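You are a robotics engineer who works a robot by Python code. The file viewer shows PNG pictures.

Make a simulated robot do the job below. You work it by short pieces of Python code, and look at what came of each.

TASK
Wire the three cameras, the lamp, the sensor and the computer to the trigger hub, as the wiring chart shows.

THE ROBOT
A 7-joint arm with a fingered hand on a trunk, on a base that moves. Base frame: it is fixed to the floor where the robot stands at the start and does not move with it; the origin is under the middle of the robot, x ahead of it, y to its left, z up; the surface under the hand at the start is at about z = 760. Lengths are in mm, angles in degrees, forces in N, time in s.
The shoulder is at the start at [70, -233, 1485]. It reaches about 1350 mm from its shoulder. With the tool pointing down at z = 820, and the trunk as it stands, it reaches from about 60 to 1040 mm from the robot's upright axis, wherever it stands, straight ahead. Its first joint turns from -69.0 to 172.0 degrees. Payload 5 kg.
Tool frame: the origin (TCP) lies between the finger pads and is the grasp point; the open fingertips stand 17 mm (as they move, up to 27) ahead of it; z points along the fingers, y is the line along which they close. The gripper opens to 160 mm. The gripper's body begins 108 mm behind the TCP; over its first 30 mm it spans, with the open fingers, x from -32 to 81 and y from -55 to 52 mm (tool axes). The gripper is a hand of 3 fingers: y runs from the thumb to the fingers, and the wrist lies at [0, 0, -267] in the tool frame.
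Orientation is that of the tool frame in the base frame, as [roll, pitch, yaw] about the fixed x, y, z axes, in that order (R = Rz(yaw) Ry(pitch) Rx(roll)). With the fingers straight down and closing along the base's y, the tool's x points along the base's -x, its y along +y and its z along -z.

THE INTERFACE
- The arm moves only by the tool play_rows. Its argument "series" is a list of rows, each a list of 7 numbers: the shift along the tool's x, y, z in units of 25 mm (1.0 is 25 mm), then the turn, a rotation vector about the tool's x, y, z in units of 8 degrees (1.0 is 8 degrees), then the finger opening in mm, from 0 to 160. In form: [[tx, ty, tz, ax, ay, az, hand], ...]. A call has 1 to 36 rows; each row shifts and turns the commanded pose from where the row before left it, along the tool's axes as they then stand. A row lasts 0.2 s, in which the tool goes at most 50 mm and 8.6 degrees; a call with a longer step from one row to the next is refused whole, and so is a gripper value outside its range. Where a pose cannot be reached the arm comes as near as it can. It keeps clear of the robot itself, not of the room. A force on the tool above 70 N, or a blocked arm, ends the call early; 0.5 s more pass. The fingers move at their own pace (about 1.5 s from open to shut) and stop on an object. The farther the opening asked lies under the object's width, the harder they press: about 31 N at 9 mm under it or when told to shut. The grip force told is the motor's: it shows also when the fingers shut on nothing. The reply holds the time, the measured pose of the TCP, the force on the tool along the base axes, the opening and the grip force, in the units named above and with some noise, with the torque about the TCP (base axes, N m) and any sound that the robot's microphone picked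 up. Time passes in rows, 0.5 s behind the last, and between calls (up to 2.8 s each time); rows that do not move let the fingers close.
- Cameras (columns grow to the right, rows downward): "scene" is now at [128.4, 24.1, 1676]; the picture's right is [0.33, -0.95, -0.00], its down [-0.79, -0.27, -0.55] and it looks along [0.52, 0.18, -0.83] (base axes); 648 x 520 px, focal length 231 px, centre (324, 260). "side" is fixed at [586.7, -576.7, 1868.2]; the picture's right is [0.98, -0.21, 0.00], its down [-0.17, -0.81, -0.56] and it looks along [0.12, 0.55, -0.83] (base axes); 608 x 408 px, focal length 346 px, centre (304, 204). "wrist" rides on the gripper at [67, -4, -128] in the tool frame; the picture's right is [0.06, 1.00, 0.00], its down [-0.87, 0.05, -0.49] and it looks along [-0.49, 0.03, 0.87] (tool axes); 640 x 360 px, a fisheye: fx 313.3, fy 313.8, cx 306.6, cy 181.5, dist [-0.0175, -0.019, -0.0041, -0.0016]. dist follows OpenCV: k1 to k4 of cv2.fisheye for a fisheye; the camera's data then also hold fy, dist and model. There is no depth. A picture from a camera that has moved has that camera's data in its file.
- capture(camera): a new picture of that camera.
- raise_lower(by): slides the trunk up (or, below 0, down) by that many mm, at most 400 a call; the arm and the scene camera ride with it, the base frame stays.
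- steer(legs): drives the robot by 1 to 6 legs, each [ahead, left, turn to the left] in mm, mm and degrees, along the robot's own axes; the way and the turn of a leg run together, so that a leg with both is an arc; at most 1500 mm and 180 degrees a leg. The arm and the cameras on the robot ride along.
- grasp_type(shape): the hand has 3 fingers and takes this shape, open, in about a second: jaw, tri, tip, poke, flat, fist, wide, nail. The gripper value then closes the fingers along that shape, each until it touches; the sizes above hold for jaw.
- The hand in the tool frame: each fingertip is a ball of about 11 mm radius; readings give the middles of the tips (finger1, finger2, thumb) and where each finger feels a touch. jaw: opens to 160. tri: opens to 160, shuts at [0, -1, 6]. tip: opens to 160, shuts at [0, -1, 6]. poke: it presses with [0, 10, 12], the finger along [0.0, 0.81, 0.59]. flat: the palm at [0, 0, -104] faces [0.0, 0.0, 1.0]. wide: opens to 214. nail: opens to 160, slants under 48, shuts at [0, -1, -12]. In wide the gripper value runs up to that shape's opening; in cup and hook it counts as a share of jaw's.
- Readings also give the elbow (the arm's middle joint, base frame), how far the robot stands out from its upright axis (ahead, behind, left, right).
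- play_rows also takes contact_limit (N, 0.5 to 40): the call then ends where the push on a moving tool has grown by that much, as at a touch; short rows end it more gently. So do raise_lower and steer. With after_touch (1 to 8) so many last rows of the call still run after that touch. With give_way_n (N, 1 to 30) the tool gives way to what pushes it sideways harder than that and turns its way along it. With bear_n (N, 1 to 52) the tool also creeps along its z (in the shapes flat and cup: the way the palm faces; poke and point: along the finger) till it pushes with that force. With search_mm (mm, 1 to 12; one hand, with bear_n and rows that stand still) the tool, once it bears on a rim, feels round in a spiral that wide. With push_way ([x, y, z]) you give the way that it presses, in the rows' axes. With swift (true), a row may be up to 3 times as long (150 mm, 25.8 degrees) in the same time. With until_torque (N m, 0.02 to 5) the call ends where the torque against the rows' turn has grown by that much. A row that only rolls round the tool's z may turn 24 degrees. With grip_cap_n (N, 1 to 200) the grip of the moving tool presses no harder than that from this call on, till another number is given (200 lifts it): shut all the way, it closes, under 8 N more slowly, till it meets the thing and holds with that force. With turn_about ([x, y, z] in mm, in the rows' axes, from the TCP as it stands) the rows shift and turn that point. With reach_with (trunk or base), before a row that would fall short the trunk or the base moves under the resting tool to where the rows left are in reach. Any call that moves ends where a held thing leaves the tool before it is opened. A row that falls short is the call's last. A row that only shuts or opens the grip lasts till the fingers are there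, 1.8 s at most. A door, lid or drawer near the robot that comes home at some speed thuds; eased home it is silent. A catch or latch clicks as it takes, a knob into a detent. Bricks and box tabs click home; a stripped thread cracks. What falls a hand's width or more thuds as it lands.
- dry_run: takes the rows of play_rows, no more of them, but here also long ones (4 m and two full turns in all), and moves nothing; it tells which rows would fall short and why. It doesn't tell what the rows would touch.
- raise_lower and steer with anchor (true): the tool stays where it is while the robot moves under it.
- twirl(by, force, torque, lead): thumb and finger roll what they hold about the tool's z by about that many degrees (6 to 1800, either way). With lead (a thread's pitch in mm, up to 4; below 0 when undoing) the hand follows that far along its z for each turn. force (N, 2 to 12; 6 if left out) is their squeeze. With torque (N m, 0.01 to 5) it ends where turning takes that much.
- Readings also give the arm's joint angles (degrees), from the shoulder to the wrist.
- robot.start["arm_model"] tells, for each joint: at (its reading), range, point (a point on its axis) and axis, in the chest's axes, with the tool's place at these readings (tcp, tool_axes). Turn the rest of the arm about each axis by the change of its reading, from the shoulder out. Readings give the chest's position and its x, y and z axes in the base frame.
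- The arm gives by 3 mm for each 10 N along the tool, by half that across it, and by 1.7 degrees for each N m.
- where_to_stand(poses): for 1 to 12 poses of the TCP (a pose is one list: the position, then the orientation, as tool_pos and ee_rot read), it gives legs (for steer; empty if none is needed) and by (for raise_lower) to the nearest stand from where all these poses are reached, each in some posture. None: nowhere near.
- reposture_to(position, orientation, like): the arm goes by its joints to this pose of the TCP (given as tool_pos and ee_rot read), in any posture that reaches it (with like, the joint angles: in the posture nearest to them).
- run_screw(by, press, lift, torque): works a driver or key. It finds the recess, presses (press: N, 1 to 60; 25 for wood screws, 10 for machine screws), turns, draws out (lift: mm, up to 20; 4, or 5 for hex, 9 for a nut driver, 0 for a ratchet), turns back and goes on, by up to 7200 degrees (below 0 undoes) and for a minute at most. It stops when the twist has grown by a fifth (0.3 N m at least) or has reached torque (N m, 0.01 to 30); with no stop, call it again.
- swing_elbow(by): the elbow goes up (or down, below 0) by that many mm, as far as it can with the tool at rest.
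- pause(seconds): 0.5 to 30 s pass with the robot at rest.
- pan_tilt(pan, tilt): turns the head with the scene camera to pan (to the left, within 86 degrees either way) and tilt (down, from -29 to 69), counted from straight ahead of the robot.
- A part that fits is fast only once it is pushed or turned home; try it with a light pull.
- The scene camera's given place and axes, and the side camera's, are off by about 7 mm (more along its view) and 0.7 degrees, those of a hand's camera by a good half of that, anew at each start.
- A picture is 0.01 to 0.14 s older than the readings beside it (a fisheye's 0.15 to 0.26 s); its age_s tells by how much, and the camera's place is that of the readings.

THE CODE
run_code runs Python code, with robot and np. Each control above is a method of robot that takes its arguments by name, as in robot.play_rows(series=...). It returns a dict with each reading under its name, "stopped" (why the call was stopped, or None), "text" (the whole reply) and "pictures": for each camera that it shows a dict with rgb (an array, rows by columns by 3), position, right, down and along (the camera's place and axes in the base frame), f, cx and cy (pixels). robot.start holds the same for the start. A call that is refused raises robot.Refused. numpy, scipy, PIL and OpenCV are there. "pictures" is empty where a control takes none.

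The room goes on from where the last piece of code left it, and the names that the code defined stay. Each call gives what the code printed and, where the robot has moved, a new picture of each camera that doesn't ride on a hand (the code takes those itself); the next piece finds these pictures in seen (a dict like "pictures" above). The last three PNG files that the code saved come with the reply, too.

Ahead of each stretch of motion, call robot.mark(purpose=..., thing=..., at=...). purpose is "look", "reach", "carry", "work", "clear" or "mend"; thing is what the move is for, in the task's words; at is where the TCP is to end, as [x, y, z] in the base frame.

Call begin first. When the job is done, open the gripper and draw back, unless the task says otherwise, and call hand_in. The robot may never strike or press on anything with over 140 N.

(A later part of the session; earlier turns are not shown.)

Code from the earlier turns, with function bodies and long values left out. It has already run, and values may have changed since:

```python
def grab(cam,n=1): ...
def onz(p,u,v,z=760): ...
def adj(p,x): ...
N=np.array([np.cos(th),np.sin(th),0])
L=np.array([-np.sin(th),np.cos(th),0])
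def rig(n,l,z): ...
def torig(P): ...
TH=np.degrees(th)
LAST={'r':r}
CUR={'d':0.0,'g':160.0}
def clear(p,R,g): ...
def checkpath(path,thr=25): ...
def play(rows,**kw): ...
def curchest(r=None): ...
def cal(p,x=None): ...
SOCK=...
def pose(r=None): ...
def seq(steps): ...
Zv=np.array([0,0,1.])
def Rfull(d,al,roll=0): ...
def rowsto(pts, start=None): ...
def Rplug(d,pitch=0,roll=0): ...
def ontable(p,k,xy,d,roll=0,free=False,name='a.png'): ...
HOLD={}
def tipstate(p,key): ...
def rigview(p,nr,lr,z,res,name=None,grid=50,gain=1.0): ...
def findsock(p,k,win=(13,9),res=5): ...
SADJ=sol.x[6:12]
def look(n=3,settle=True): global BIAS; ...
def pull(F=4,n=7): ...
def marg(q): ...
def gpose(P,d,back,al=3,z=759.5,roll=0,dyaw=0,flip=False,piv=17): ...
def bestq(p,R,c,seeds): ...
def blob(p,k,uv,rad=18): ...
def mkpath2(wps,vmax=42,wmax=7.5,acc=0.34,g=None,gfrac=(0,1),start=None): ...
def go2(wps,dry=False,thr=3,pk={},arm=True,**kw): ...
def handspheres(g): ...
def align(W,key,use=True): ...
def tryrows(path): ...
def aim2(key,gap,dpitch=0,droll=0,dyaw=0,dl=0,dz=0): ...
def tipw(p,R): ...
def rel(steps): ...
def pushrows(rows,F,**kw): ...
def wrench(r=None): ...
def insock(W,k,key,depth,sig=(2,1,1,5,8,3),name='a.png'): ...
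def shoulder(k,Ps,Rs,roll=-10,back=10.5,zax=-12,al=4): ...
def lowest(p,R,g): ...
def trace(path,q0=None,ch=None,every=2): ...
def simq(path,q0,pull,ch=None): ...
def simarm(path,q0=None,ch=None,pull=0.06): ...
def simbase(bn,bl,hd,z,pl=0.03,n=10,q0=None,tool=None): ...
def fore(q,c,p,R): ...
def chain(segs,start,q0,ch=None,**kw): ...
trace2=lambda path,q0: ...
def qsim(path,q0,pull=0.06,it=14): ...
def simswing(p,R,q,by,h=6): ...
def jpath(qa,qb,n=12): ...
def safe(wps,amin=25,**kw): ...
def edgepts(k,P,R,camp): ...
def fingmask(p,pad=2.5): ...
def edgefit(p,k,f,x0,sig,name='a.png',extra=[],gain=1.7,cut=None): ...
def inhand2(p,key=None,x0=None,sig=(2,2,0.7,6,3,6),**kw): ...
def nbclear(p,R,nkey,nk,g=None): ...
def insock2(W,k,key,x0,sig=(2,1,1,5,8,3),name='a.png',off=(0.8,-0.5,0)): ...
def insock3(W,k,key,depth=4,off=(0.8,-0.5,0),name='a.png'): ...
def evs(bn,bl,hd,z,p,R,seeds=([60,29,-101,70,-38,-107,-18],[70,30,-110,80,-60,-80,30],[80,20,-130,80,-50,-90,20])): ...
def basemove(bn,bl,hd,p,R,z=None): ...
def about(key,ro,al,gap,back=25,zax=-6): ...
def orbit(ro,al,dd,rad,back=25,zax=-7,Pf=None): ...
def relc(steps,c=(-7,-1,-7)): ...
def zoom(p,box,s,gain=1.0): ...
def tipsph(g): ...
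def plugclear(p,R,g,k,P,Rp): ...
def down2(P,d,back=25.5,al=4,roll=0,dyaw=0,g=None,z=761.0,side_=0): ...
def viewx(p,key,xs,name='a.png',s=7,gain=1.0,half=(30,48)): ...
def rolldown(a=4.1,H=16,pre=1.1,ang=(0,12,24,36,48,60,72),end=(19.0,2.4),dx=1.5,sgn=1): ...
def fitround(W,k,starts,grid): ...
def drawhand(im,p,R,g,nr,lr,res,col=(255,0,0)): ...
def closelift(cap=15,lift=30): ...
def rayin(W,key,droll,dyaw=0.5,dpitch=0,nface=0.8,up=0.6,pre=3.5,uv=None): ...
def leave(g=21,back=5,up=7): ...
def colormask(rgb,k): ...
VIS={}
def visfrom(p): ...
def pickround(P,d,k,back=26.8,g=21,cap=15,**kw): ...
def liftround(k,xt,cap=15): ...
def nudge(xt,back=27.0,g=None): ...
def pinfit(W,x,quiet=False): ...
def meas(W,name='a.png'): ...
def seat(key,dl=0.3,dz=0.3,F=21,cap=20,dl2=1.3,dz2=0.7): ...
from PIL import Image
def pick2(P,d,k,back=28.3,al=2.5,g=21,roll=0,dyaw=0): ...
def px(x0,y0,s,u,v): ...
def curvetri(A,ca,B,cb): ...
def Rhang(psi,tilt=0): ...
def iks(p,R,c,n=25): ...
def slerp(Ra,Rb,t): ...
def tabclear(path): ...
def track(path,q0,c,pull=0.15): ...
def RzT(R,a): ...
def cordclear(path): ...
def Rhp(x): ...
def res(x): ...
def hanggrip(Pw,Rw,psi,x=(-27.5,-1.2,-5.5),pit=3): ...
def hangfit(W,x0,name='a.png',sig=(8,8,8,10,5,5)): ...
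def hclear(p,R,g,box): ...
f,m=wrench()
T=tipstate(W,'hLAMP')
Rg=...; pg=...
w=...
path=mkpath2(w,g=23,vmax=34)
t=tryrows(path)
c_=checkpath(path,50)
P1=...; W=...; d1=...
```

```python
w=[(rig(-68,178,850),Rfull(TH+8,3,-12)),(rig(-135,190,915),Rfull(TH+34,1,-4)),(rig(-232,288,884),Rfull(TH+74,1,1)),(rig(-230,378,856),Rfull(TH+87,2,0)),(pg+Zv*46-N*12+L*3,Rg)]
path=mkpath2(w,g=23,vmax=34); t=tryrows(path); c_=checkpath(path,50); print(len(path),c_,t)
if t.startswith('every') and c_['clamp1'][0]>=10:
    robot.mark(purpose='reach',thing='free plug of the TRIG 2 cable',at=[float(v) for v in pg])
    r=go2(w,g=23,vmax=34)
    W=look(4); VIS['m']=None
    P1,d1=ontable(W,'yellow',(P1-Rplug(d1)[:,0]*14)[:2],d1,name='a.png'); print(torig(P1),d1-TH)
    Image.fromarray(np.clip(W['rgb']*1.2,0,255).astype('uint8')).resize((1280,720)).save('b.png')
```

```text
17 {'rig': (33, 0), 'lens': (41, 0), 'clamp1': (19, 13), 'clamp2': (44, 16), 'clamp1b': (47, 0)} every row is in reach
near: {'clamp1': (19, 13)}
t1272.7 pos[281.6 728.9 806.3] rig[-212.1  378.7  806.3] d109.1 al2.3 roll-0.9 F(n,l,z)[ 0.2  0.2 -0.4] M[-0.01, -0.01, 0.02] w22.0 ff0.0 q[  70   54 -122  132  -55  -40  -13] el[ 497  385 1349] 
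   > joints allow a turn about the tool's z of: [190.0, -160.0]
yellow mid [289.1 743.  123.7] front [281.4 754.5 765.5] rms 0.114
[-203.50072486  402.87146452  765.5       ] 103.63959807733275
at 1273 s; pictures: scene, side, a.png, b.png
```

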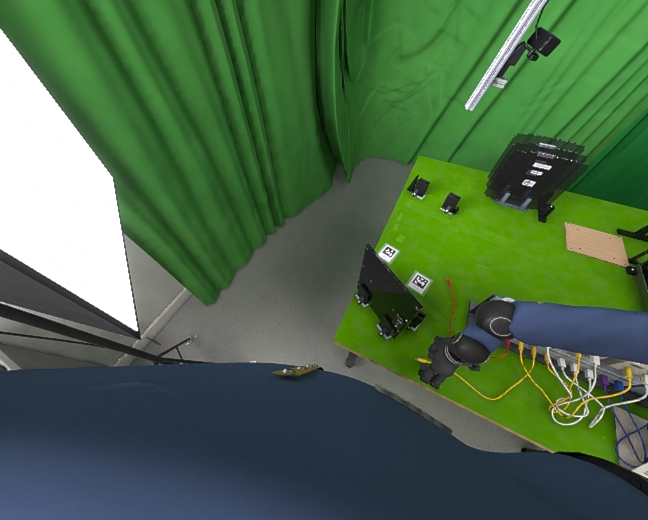

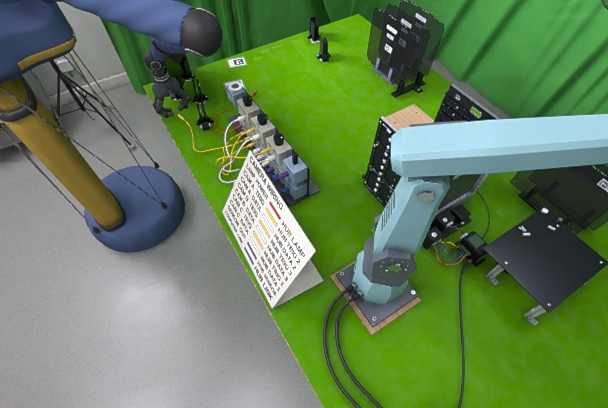

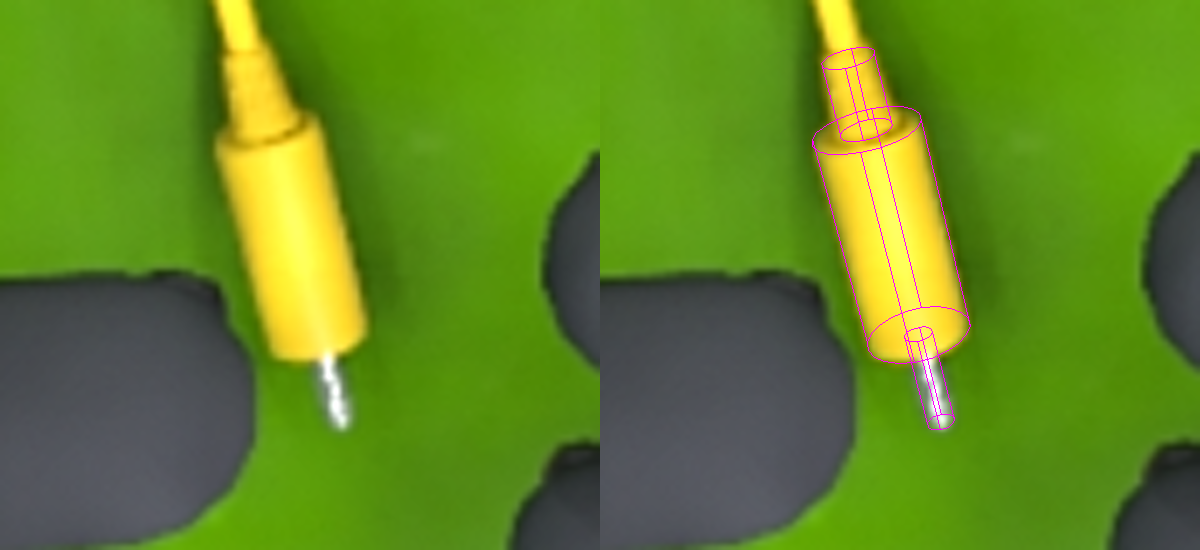

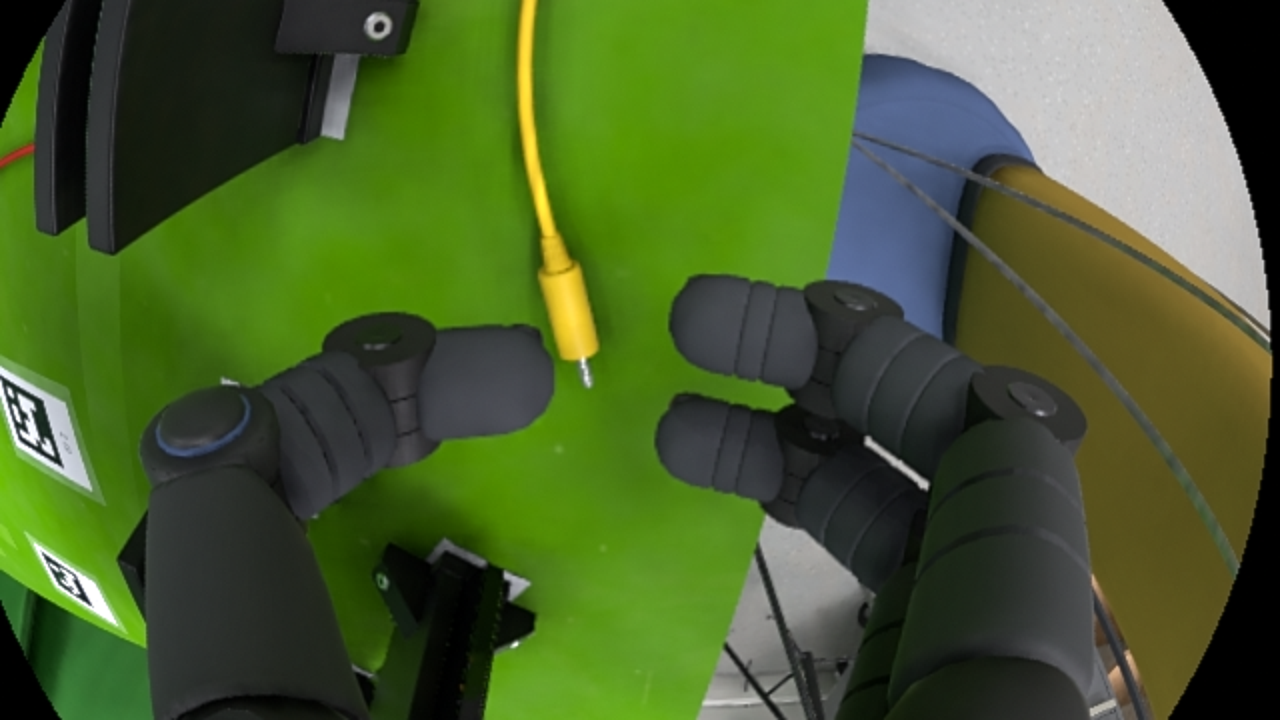

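```python
q=cal(W); print([torig(onz(q,*uv,z)).round() for uv,z in (((55,126),892),((55,126),860),((55,126),845),((150,72),772))])
pg,Rg=gpose(P1,d1,28.6,2.5,761,roll=-1,dyaw=-10); print({k:round(float(v)) for k,v in clear(pg,Rg,23).items() if v<45})
r=play(rowsto([(pg+Zv*14,Rg,23,2),(pg-Zv*3,Rg,23,2)]),contact_limit=2.5)
Wp=look(3,settle=False); t,R=Wp['tool']; VIS['m']=None
Pp,dp=ontable(Wp,'yellow',(P1-Rplug(d1)[:,0]*14)[:2],d1,name='c.png'); xt=R.T@(Pp-t); print('in tool',xt.round(1),round(dp-CUR['d'],1),t[2].round(1),r.get('touch'))
```

```text
[array([-168.,  319.,  892.]), array([-131.,  332.,  860.]), array([-114.,  338.,  845.]), array([-123.,  336.,  772.])]
{'clamp1': 5, 'clamp2': 37, 'clamp1b': 33}
t1276.1 pos[295.6 729.8 759.6] rig[-198.6  374.7  759.6] d113.7 al2.6 roll-0.9 F(n,l,z)[ 0.1 -0.3  1.5] M[-0.03, 0.01, 0.01] w22.6 ff0.0 q[  67   54 -122  126  -48  -39  -25] el[ 490  384 1326] STOP:stopped in row 4: the force on the tool changed by as much as was asked; the commanded pose now lies on the row's line, as far along as the tool got
   > touch: [[20.9, 15.4, -2.0], -, -]
   > joints allow a turn about the tool's z of: [200.0, -150.0]
   > stopped in row 4: the force on the tool changed by as much as was asked; the commanded pose now lies on the row's line, as far along as the tool got
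yellow mid [288.4 744.5 123.6] front [280.8 756.1 765.5] rms 0.099
in tool [-28.9   3.3  -4. ] 9.9 760.2 [[20.9, 15.4, -2.0], None, None]
at 1276 s; pictures: scene, side, c.png
```

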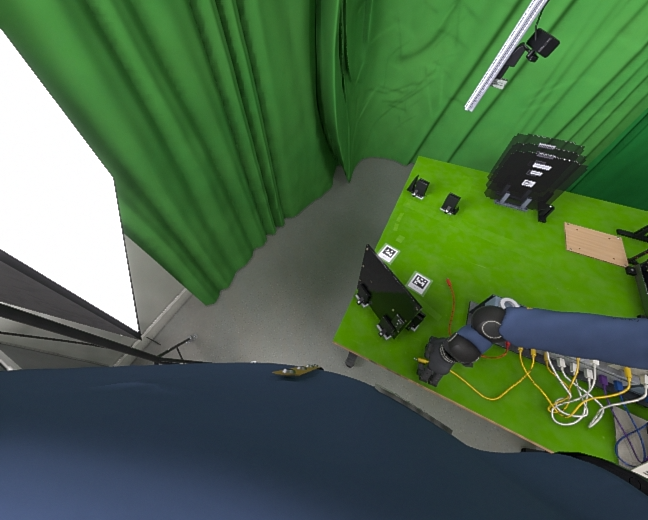

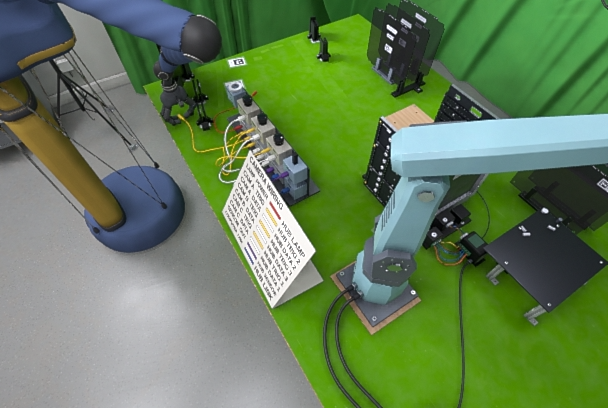

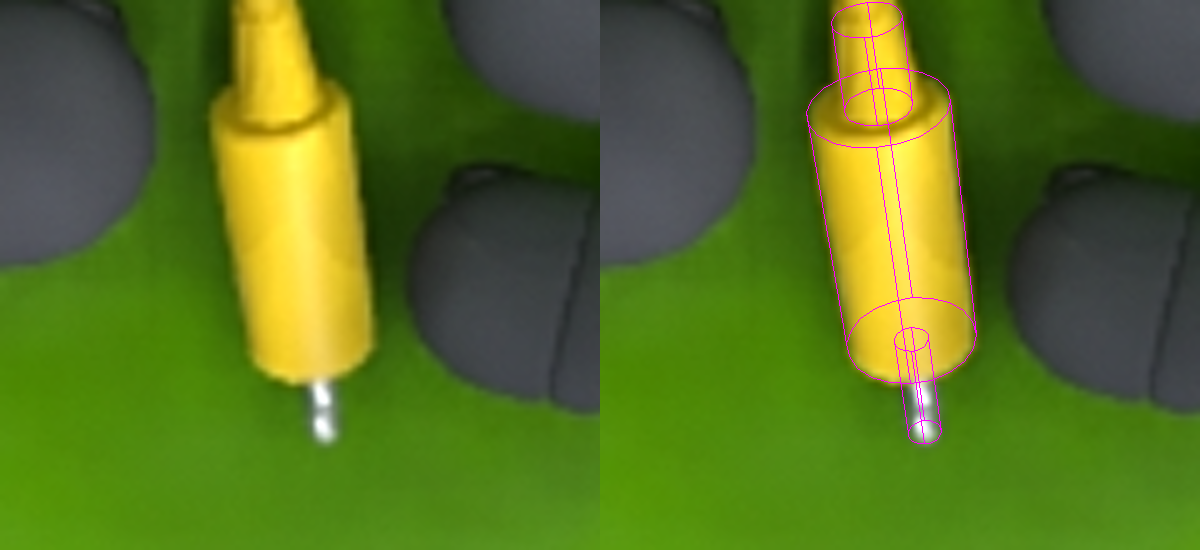

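```python
HOLD.update(k='yellow',x=np.array([-28,0,-3.3,5,3.5,0]))
robot.mark(purpose='carry',thing='yellow trigger plug to camera A TRIG',at=[float(v) for v in aim2('AT',0,droll=-14)[0]])
r=closelift(cap=15,lift=30)
W=look(4); meas(W); print(HOLD['x'].round(1))
for ro in (-10,-13,-16):
    pf,Rf=aim2('AT',-14,droll=ro); print(ro,'AD',plugclear(pf,Rf,12,'white',rig(1,SOCK['AD'][0],905),Rplug(TH)),{k:round(float(v)) for k,v in clear(pf,Rf,12).items() if v<60})
```

```text
t1277.7 pos[294.9 731.6 759.8] rig[-198.7  376.7  759.8] d113.7 al2.6 roll-0.9 F(n,l,z)[-0.3  0.   1.7] M[-0.01, 0.04, -0.01] w3.5 ff4.8 q[  67   54 -122  126  -48  -39  -25] el[ 491  385 1328] 
   > touch: [[14.0, 4.2, -4.7], [-16.3, 5.1, -9.2], [-2.6, -8.1, -9.7]]
   > joints allow a turn about the tool's z of: [200.0, -150.0]
t1279.5 pos[293.7 730.8 788.2] rig[-200.1  376.4  788.2] d113.7 al2.6 roll-0.9 F(n,l,z)[-0.  -0.3 -0.6] M[0.01, -0.01, 0.0] w1.0 ff11.0 q[  69   54 -122  129  -52  -39  -22] el[ 493  376 1342] 
   > touch: [[9.0, -0.2, -8.6], [-17.8, 4.3, -5.9], [-1.8, -6.8, -6.8]]
   > joints allow a turn about the tool's z of: [200.0, -150.0]
[[15.6, 6.6, -11.1], [-15.2, 12.2, -12.3], [0.1, -14.8, -12.6]]
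in hand [-29.6   0.   -3.2   5.3   3.2   0. ] rms 0.083
pin fit [-29.7  -0.4  -3.3   4.3   2.7   0. ] width px 8.2
11.0 1.0 [[9.5, 0.3, -8.3], [-17.0, 4.6, -5.6], [-2.1, -7.1, -6.9]]
[-29.7  -0.4  -3.3   4.3   2.7   0. ]
-10 AD 2.6 {'rig': -1, 'lens': 8}
-13 AD 4.2 {'rig': -1, 'lens': 8}
-16 AD 6.0 {'rig': -1, 'lens': 8}
at 1280 s; pictures: scene, side, a.png
```

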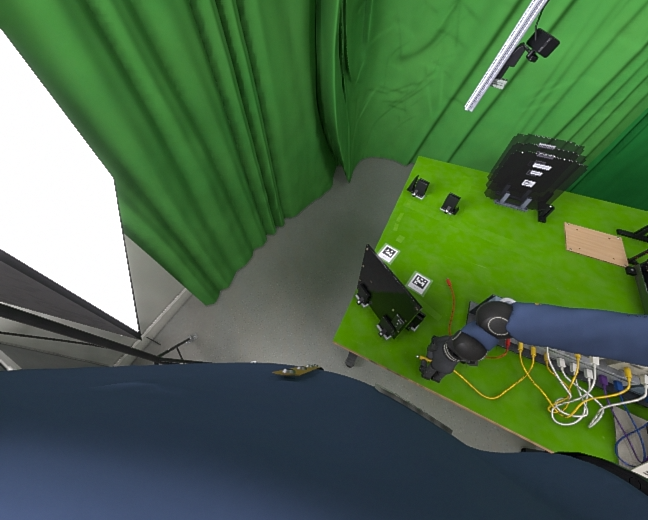

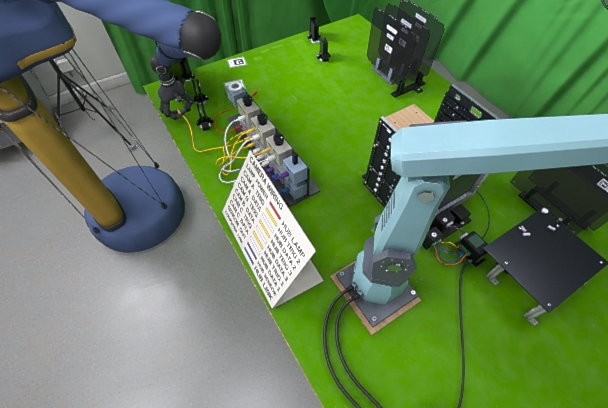

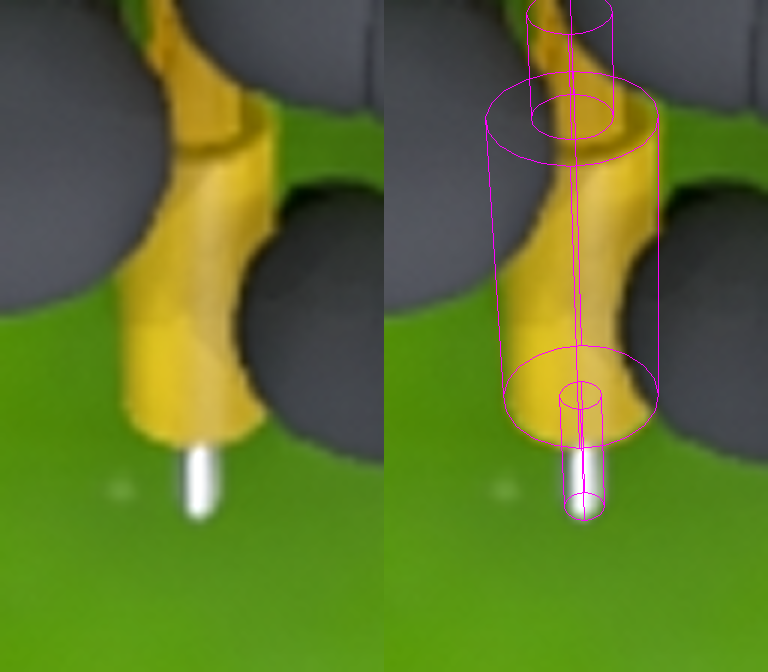

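```python
pa,Ra=aim2('AT',26,droll=-14,dz=12,dl=4)
w=[(rig(-226,374,852),Rfull(TH+88,2,0)),(rig(-232,285,886),Rfull(TH+70,1,0)),(rig(-160,185,925),Rfull(TH+25,2,-7)),(pa,Ra)]
path=mkpath2(w,vmax=28,acc=0.2); t=tryrows(path); c_=checkpath(path,50); print(len(path),c_,t)
if t.startswith('every') and c_['clamp1'][0]>=5:
    r=safe(w,vmax=28,acc=0.2)
    W=look(4); viewx(W,'AT',[HOLD['x']],half=(36,60),s=7,gain=1.3); print(findsock(W,'AT',win=(8,8))); T=tipstate(W,'AT')
    Image.fromarray(np.clip(W['rgb']*1.2,0,255).astype('uint8')).resize((1280,720)).save('b.png')
```

```text
21 {'rig': (39, 20), 'lens': (49, 20), 'clamp1': (19, 0), 'clamp2': (39, 0), 'clamp1b': (43, 0)} every row is in reach
arm ('plate', 106, 0.0, array([  72.,   73., -102.,  123.,  -80.,  -30.,   63.]), array([-259., -137., 1417.]))
near: {'clamp1': (19, 0)}
t1284.8 pos[504.7 547.2 911.6] rig[-64.7 131.6 911.6] d15.9 al4.0 roll-13.8 F(n,l,z)[ 0.8  0.1 -0.3] M[0.01, 0.0, 0.0] w0.0 ff10.4 q[  87   72 -119  124  -75  -28   64] el[ 427  243 1454] 
   > touch: [[8.4, -0.2, -6.9], [-17.9, 4.3, -4.8], [-2.9, -7.2, -6.0]]
   > joints allow a turn about the tool's z of: [110.0, -230.0]
(array([301.53385747, 261.74316994]), (-2.27, 2.5), (4.4, 4.4))
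tip n -23.9 dl 1.2 dz 15.4  yaw/pitch/roll [  0.4  -0.3 -14.3]
at 1286 s; pictures: scene, side, a.png, b.png
```

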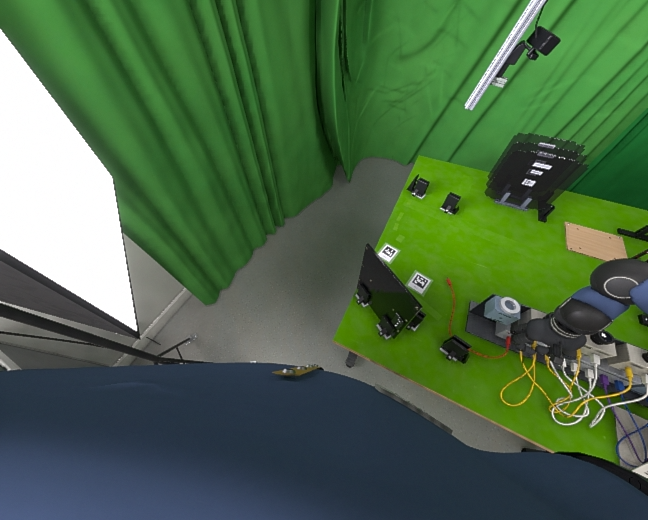

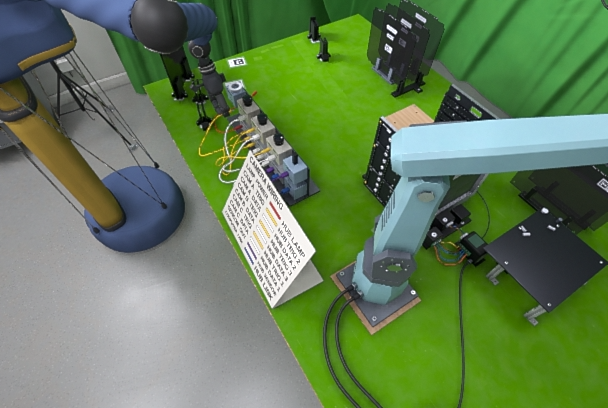

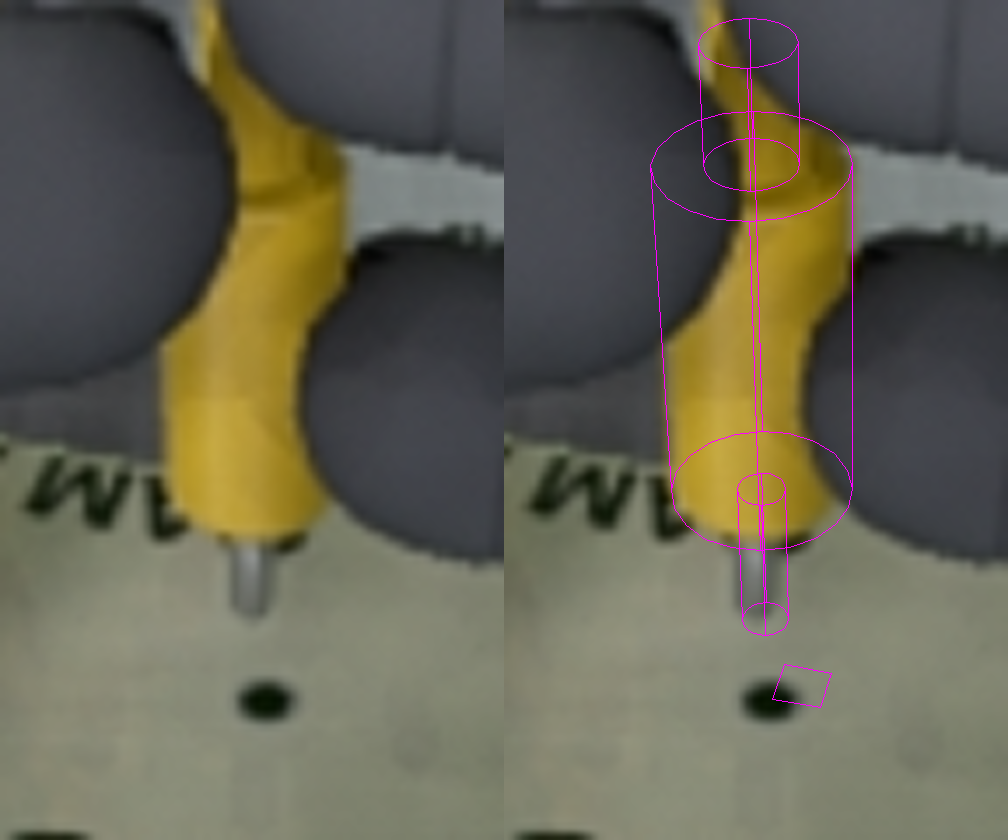

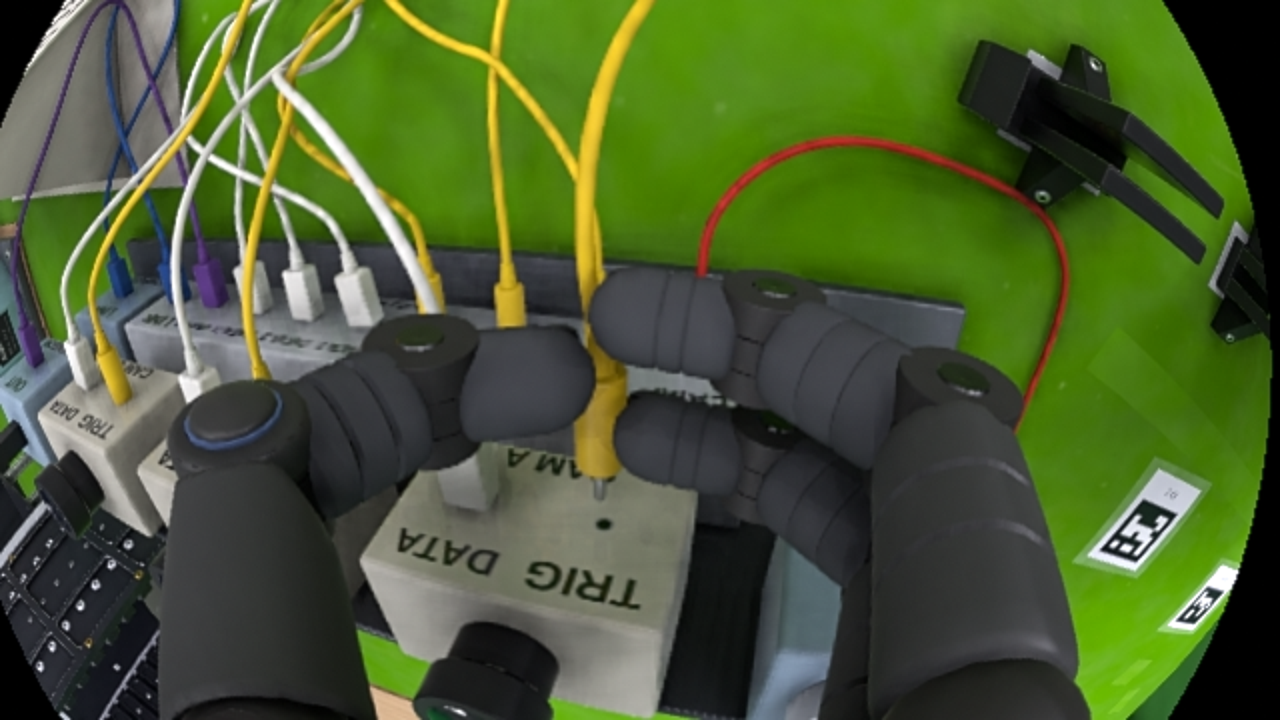

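```python
HOLD['x']=np.array([-28.9,-0.85,-3.1,3.2,4.0,0])
pa,Ra=aim2('AT',9,droll=-14,dz=3,dyaw=1,dl=-1)
r=go2([(pa,Ra)],vmax=12,thr=-5,pk=dict(grip_cap_n=16))
W=look(5); T=tipstate(W,'AT'); print(findsock(W,'AT',win=(7,6))); viewx(W,'AT',[HOLD['x']],half=(32,56),s=7,gain=1.8)
```

```text
near: {'rig': (23, 3)}
t1286.8 pos[518.1 548.9 901.1] rig[-51.5 128.6 901.1] d17.6 al4.5 roll-14.0 F(n,l,z)[0.2 0.2 0.6] M[0.0, 0.05, 0.02] w0.0 ff11.2 q[  86   72 -119  122  -73  -29   61] el[ 428  248 1452] 
   > touch: [[8.1, 0.0, -7.4], [-18.0, 4.6, -4.2], [-2.3, -7.5, -5.7]]
   > joints allow a turn about the tool's z of: [110.0, -230.0]
tip n -8.9 dl 0.6 dz 1.2  yaw/pitch/roll [  0.5   0.  -14.1]
(array([298.17855942, 259.47529621]), (-0.14, 1.66), (4.2, 4.2))
at 1287 s; pictures: scene, side, a.png
```

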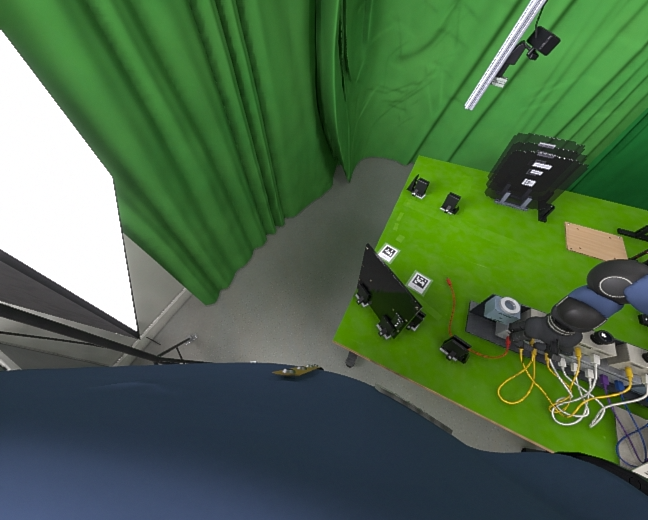

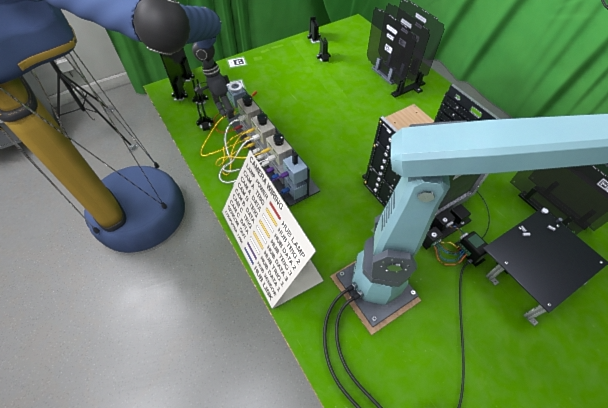

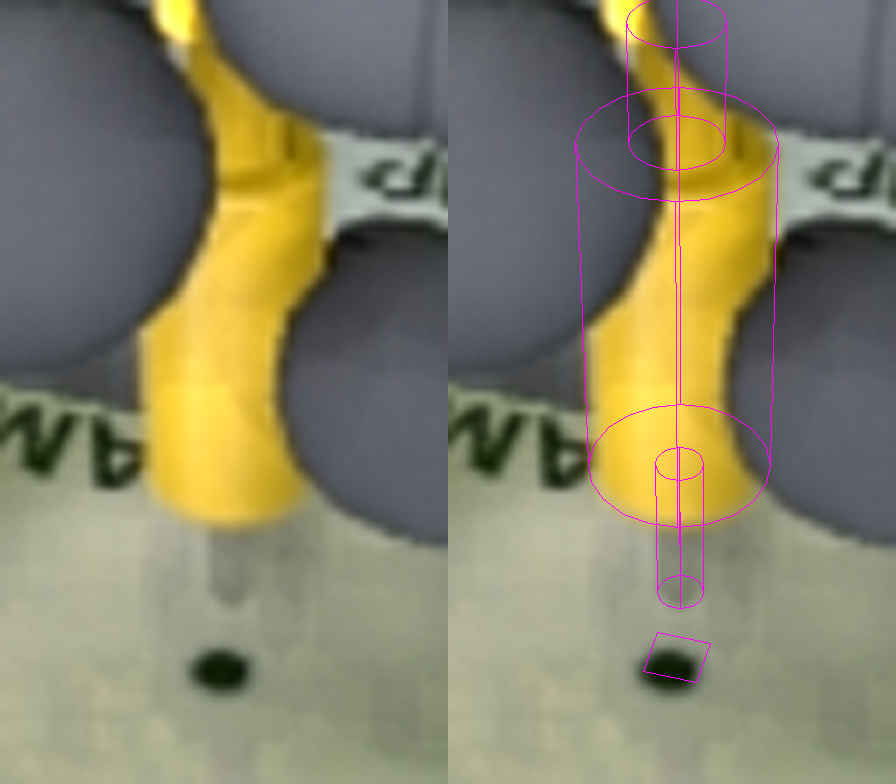

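```python
robot.mark(purpose='work',thing='yellow trigger plug into camera A TRIG',at=[float(v) for v in aim2('AT',-14,droll=-14)[0]])
r=rayin(W,'AT',-14,dyaw=0.8,nface=1.0,up=0.4,uv=findsock(W,'AT',win=(7,6))[0]); wrench()
W=look(4,settle=False); T=tipstate(W,'AT'); viewx(W,'AT',[HOLD['x']],half=(32,56),s=7,gain=1.6)
```

```text
socket [ 1.   -0.38  1.19]
t1288.1 pos[524.9 552.1 904.2] rig[-44.  129.3 904.2] d17.4 al5.1 roll-13.5 F(n,l,z)[-0.6 -0.1  0.1] M[0.0, 0.01, -0.01] w0.0 ff11.6 q[  86   72 -118  122  -72  -29   60] el[ 429  250 1453] 
   > touch: [[7.5, 0.2, -6.6], [-17.6, 5.1, -4.9], [-2.5, -7.4, -5.3]]
   > joints allow a turn about the tool's z of: [110.0, -230.0]
t1289.5 pos[530.  551.4 898. ] rig[-39.5 126.9 898. ] d17.4 al5.1 roll-13.5 F(n,l,z)[ 0.3  0.3 -0.1] M[0.02, 0.02, 0.03] w0.0 ff10.8 q[  86   72 -118  121  -72  -29   60] el[ 429  252 1451] STOP:stopped in row 2: the force on the tool changed by as much as was asked; the commanded pose now lies on the row's line, as far along as the tool got
   > touch: [[8.1, 0.0, -6.6], [-18.2, 5.0, -5.2], [-3.0, -6.8, -6.1]]
   > joints allow a turn about the tool's z of: [110.0, -230.0]
   > stopped in row 2: the force on the tool changed by as much as was asked; the commanded pose now lies on the row's line, as far along as the tool got
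F nlz [ 0.3  0.3 -0.1] M nlz [0.03 0.01 0.03]
tip n 1.3 dl -1.1 dz 0.7  yaw/pitch/roll [  0.6  -0.2 -13.9]
at 1290 s; pictures: scene, side, a.png
```

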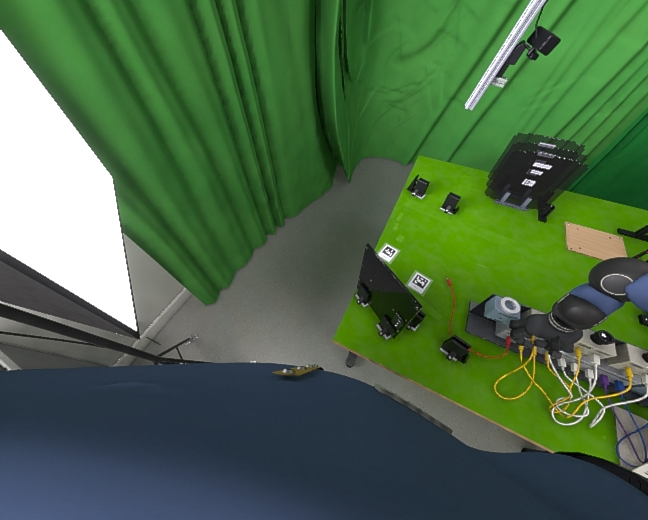

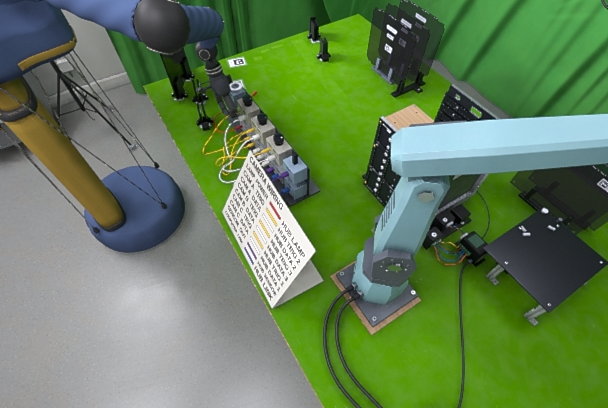

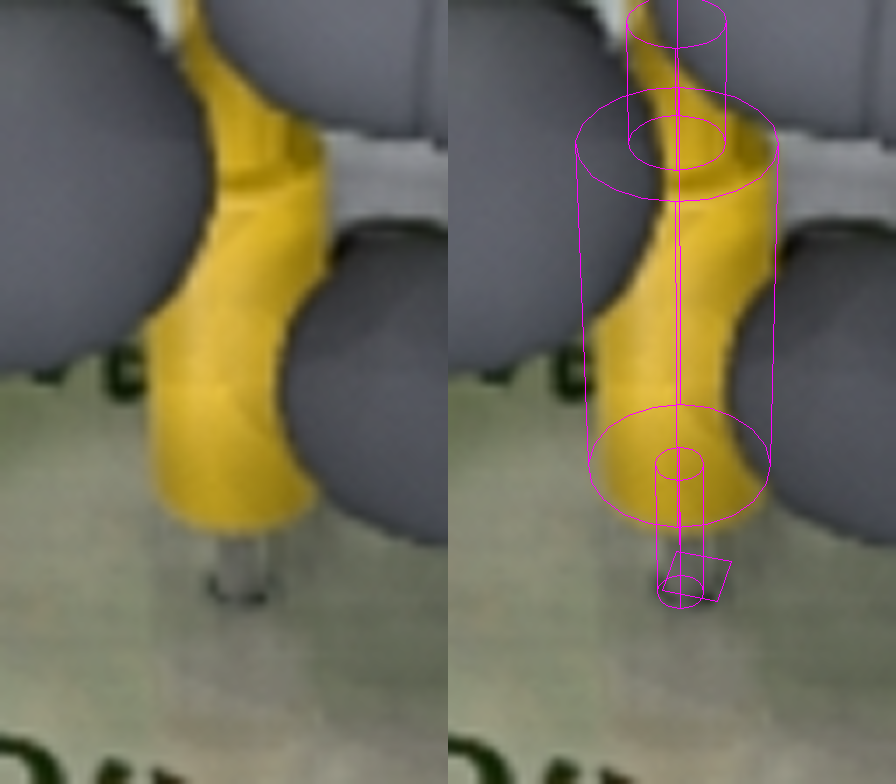

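```python
r=seat('AT',dl=0.6,dz=0.7,F=20,cap=21,dl2=1.0,dz2=0.5)
```

```text
t1291.1 pos[531.8 553.9 902.7] rig[-36.9 128.6 902.7] d17.4 al4.9 roll-13.5 F(n,l,z)[-2.9 -0.6 -0.3] M[-0.02, 0.01, -0.03] w0.0 ff16.0 q[  86   71 -118  121  -72  -29   60] el[ 433  251 1449] 
   > mean force: [-3.21, -1.58, -0.22]
   > touch: [[7.8, 0.0, -5.1], [-18.0, 4.3, -4.3], [-2.8, -7.1, -4.8]]
   > joints allow a turn about the tool's z of: [110.0, -230.0]
F nlz [-3.6 -0.4 -0.2] M nlz [-0.02  0.02 -0.03]
tip n 7.0 dl 0.7 dz -0.0  yaw/pitch/roll [  0.6  -0.3 -13.9]
t1293.6 pos[541.  558.3 897.9] rig[-26.8 129.6 897.9] d17.4 al4.8 roll-13.6 F(n,l,z)[-19.9  -3.    2.6] M[0.04, -0.11, -0.06] w0.0 ff20.6 q[  85   71 -117  120  -72  -28   59] el[ 436  259 1447] 
   > mean force: [-14.82, -7.07, 0.79]
   > touch: [[8.9, 0.7, -6.2], [-18.7, 3.4, -3.4], [-3.4, -7.0, -6.2]]
   > joints allow a turn about the tool's z of: [110.0, -230.0]
   > heard: snap
F nlz [-16.3  -1.6   0.8] M nlz [-0.   -0.12 -0.06]
tip n 13.4 dl 0.1 dz 0.7  yaw/pitch/roll [  0.6  -0.1 -13.9]
at 1294 s; pictures: scene, side, c.png, a.png
```

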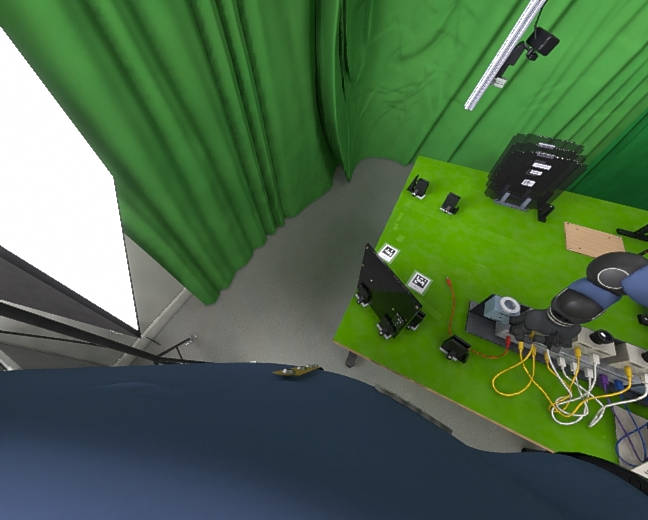

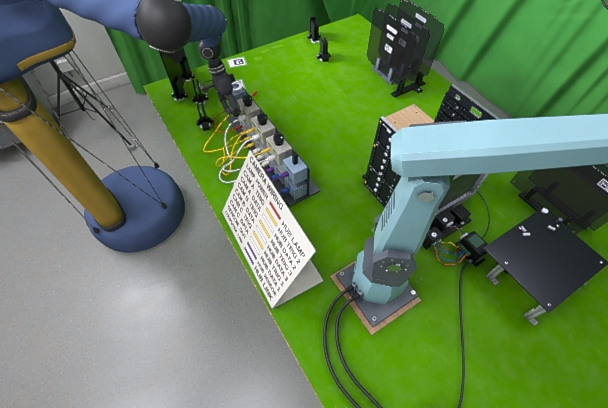

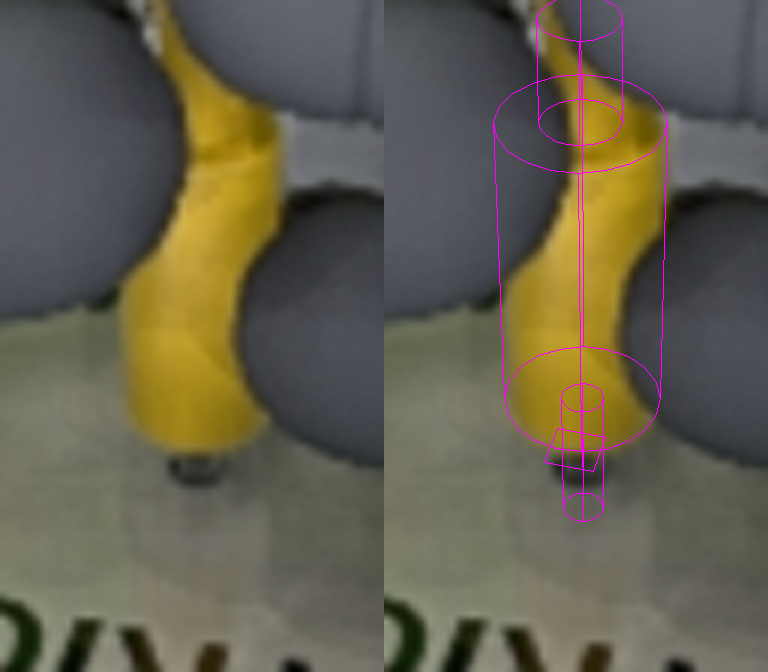

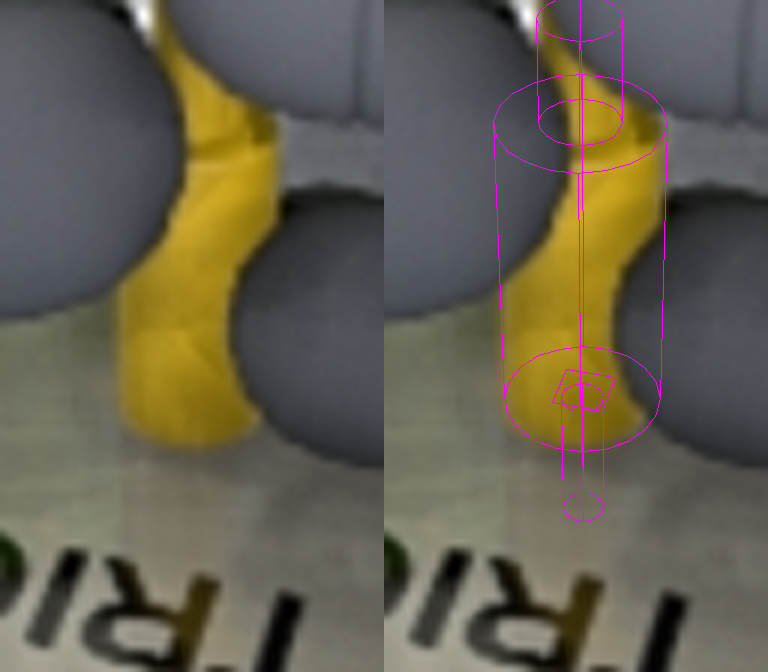

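```python
r=pull(3.4,9); f,m=wrench()
W=look(3,settle=False); T=tipstate(W,'AT')
if T[0]>9.0 and f[0]>1.5:
    p,R=pose(); robot.mark(purpose='clear',thing='yellow trigger plug in camera A TRIG',at=[float(v) for v in p-N*6-R[:,2]*20]); r=leave(g=19,back=6,up=20)
    W=look(3,settle=False); viewx(W,'AT',[HOLD['x']],half=(40,70),s=5,gain=1.3,name='c.png')
    C=adj(grab('scene',4),SADJ); rigview(C,(-150,260),(150,550),765,2.2,'b.png',grid=25)
    PR=rig(190,363,765.2); dR_=TH+30; pg,Rg=gpose(PR,dR_,28.2,2.5,761)
    w=[(rig(-45,165,1010),Rfull(TH+2,5,-8)),(rig(70,300,1030),Rfull(TH+18,5,-2)),(rig(160,352,930),Rfull(TH+29,3,0)),(pg+Zv*50,Rg)]
    path=mkpath2(w,g=21); print(len(path),checkpath(path,50),simarm(path),tryrows(path))
```

```text
t1295.6 pos[537.5 556.5 899.8] rig[-30.7 129.1 899.8] d17.4 al5.0 roll-13.5 F(n,l,z)[ 3.7 -0.8  0.7] M[-0.01, 0.01, 0.0] w0.0 ff21.1 q[  85   71 -117  120  -72  -29   60] el[ 432  254 1447] 
   > mean force: [2.96, -0.49, -0.57]
   > touch: [-, [-18.5, 3.6, -3.0], [-6.2, -7.0, -3.5]]
   > joints allow a turn about the tool's z of: [110.0, -230.0]
F nlz [ 2.6 -1.5 -0.6] M nlz [-0.01  0.01  0.  ]
tip n 10.6 dl 1.0 dz 0.8  yaw/pitch/roll [  0.5  -0.3 -13.8]
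t1297.6 pos[526.6 557.8 921.2] rig[-40.5 134.  921.2] d17.4 al5.1 roll-13.5 F(n,l,z)[ 0.2  0.  -0.7] M[0.01, 0.0, 0.0] w19.7 ff0.1 q[  86   72 -116  123  -75  -28   62] el[ 429  248 1452] 
   > joints allow a turn about the tool's z of: [110.0, -230.0]
16 {'rig': (16, 0), 'lens': (26, 0)} ('lens', 122, 0.0, array([  76.,   46., -109.,   91.,  -60.,  -11.,   22.]), array([ -67.,   37., 1373.])) every row is in reach
at 1298 s; pictures: scene, side, c.png, b.png
```

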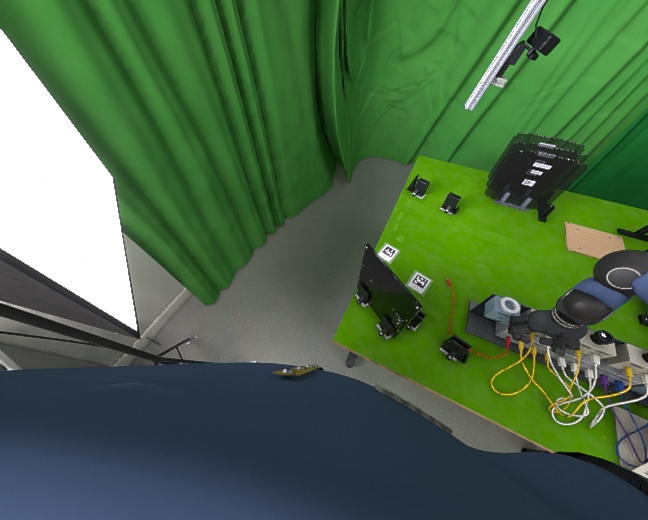

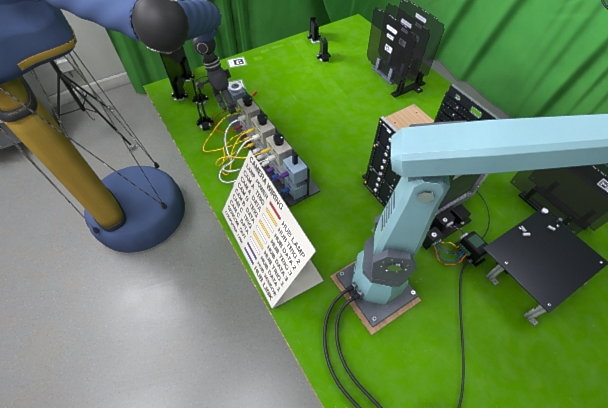

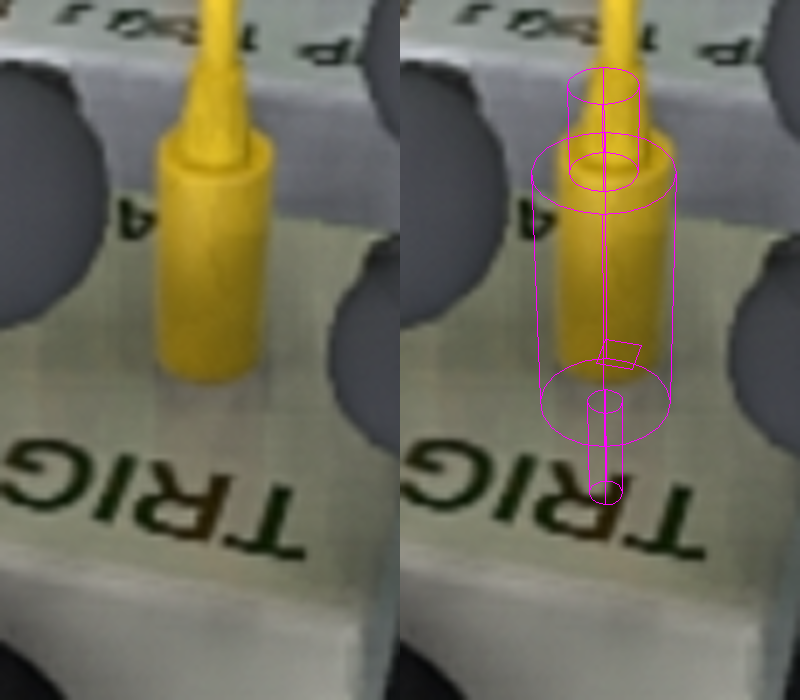

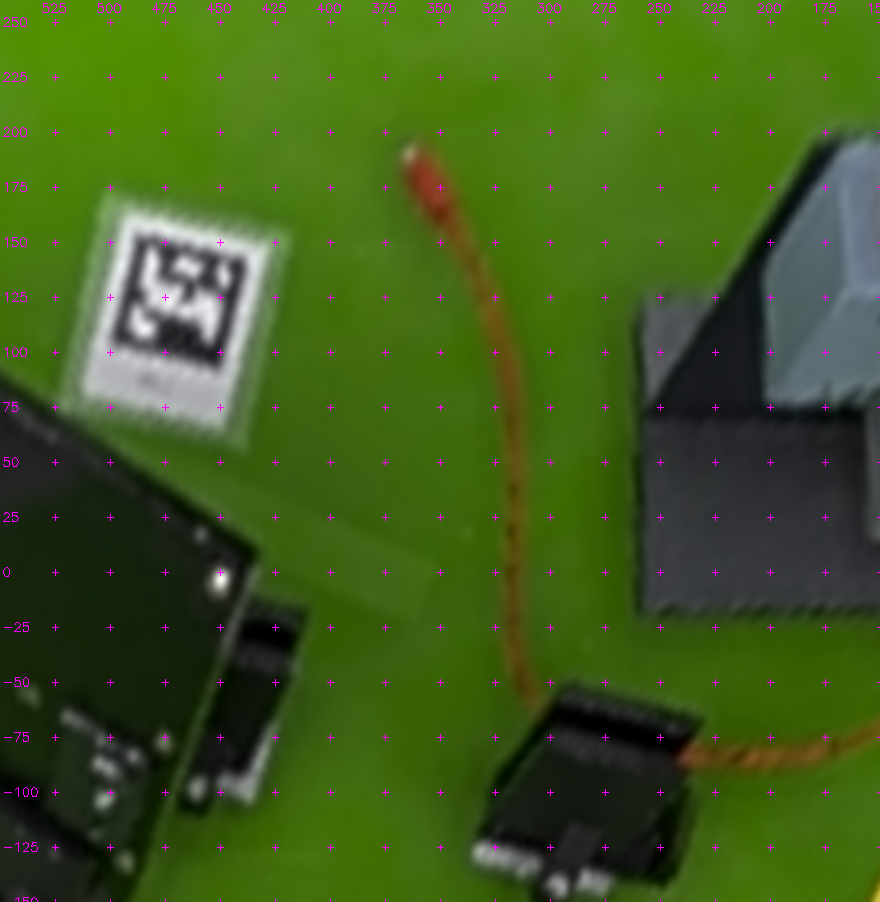

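```python
PR=rig(186,362,765.2); pg,Rg=gpose(PR,dR_,28.2,2.5,761)
robot.mark(purpose='reach',thing='free plug of the red lamp cable',at=[float(v) for v in pg])
w=[(rig(-45,165,1010),Rfull(TH+2,5,-8)),(rig(70,300,1030),Rfull(TH+18,5,-2)),(rig(158,350,930),Rfull(TH+29,3,0)),(pg+Zv*45,Rg)]
r=safe(w,g=21,vmax=38)
W=look(4); VIS['m']=None
PR,dR_=ontable(W,'red',(PR-Rplug(dR_)[:,0]*14)[:2],dR_,name='a.png'); print(torig(PR),dR_-TH)
```

```text
arm ('lens', 115, 0.0, array([  76.,   46., -108.,   91.,  -59.,  -11.,   21.]), array([ -69.,   36., 1369.]))
near: {'rig': (16, 0)}
t1301.6 pos[642.3 829.  803.3] rig[161.1 349.2 803.3] d50.3 al2.4 roll0.1 F(n,l,z)[0.5 0.  0.1] M[0.02, 0.01, 0.01] w20.4 ff0.0 q[  78   46 -112   92  -57  -11   23] el[ 538  469 1386] 
   > joints allow a turn about the tool's z of: [160.0, -200.0]
red mid [644.5 839.9  49.9] front [653.4 850.5 765.2] rms 0.102
[178.89556299 365.6324533  765.15      ] 29.831115768945086
at 1302 s; pictures: scene, side, a.png
```

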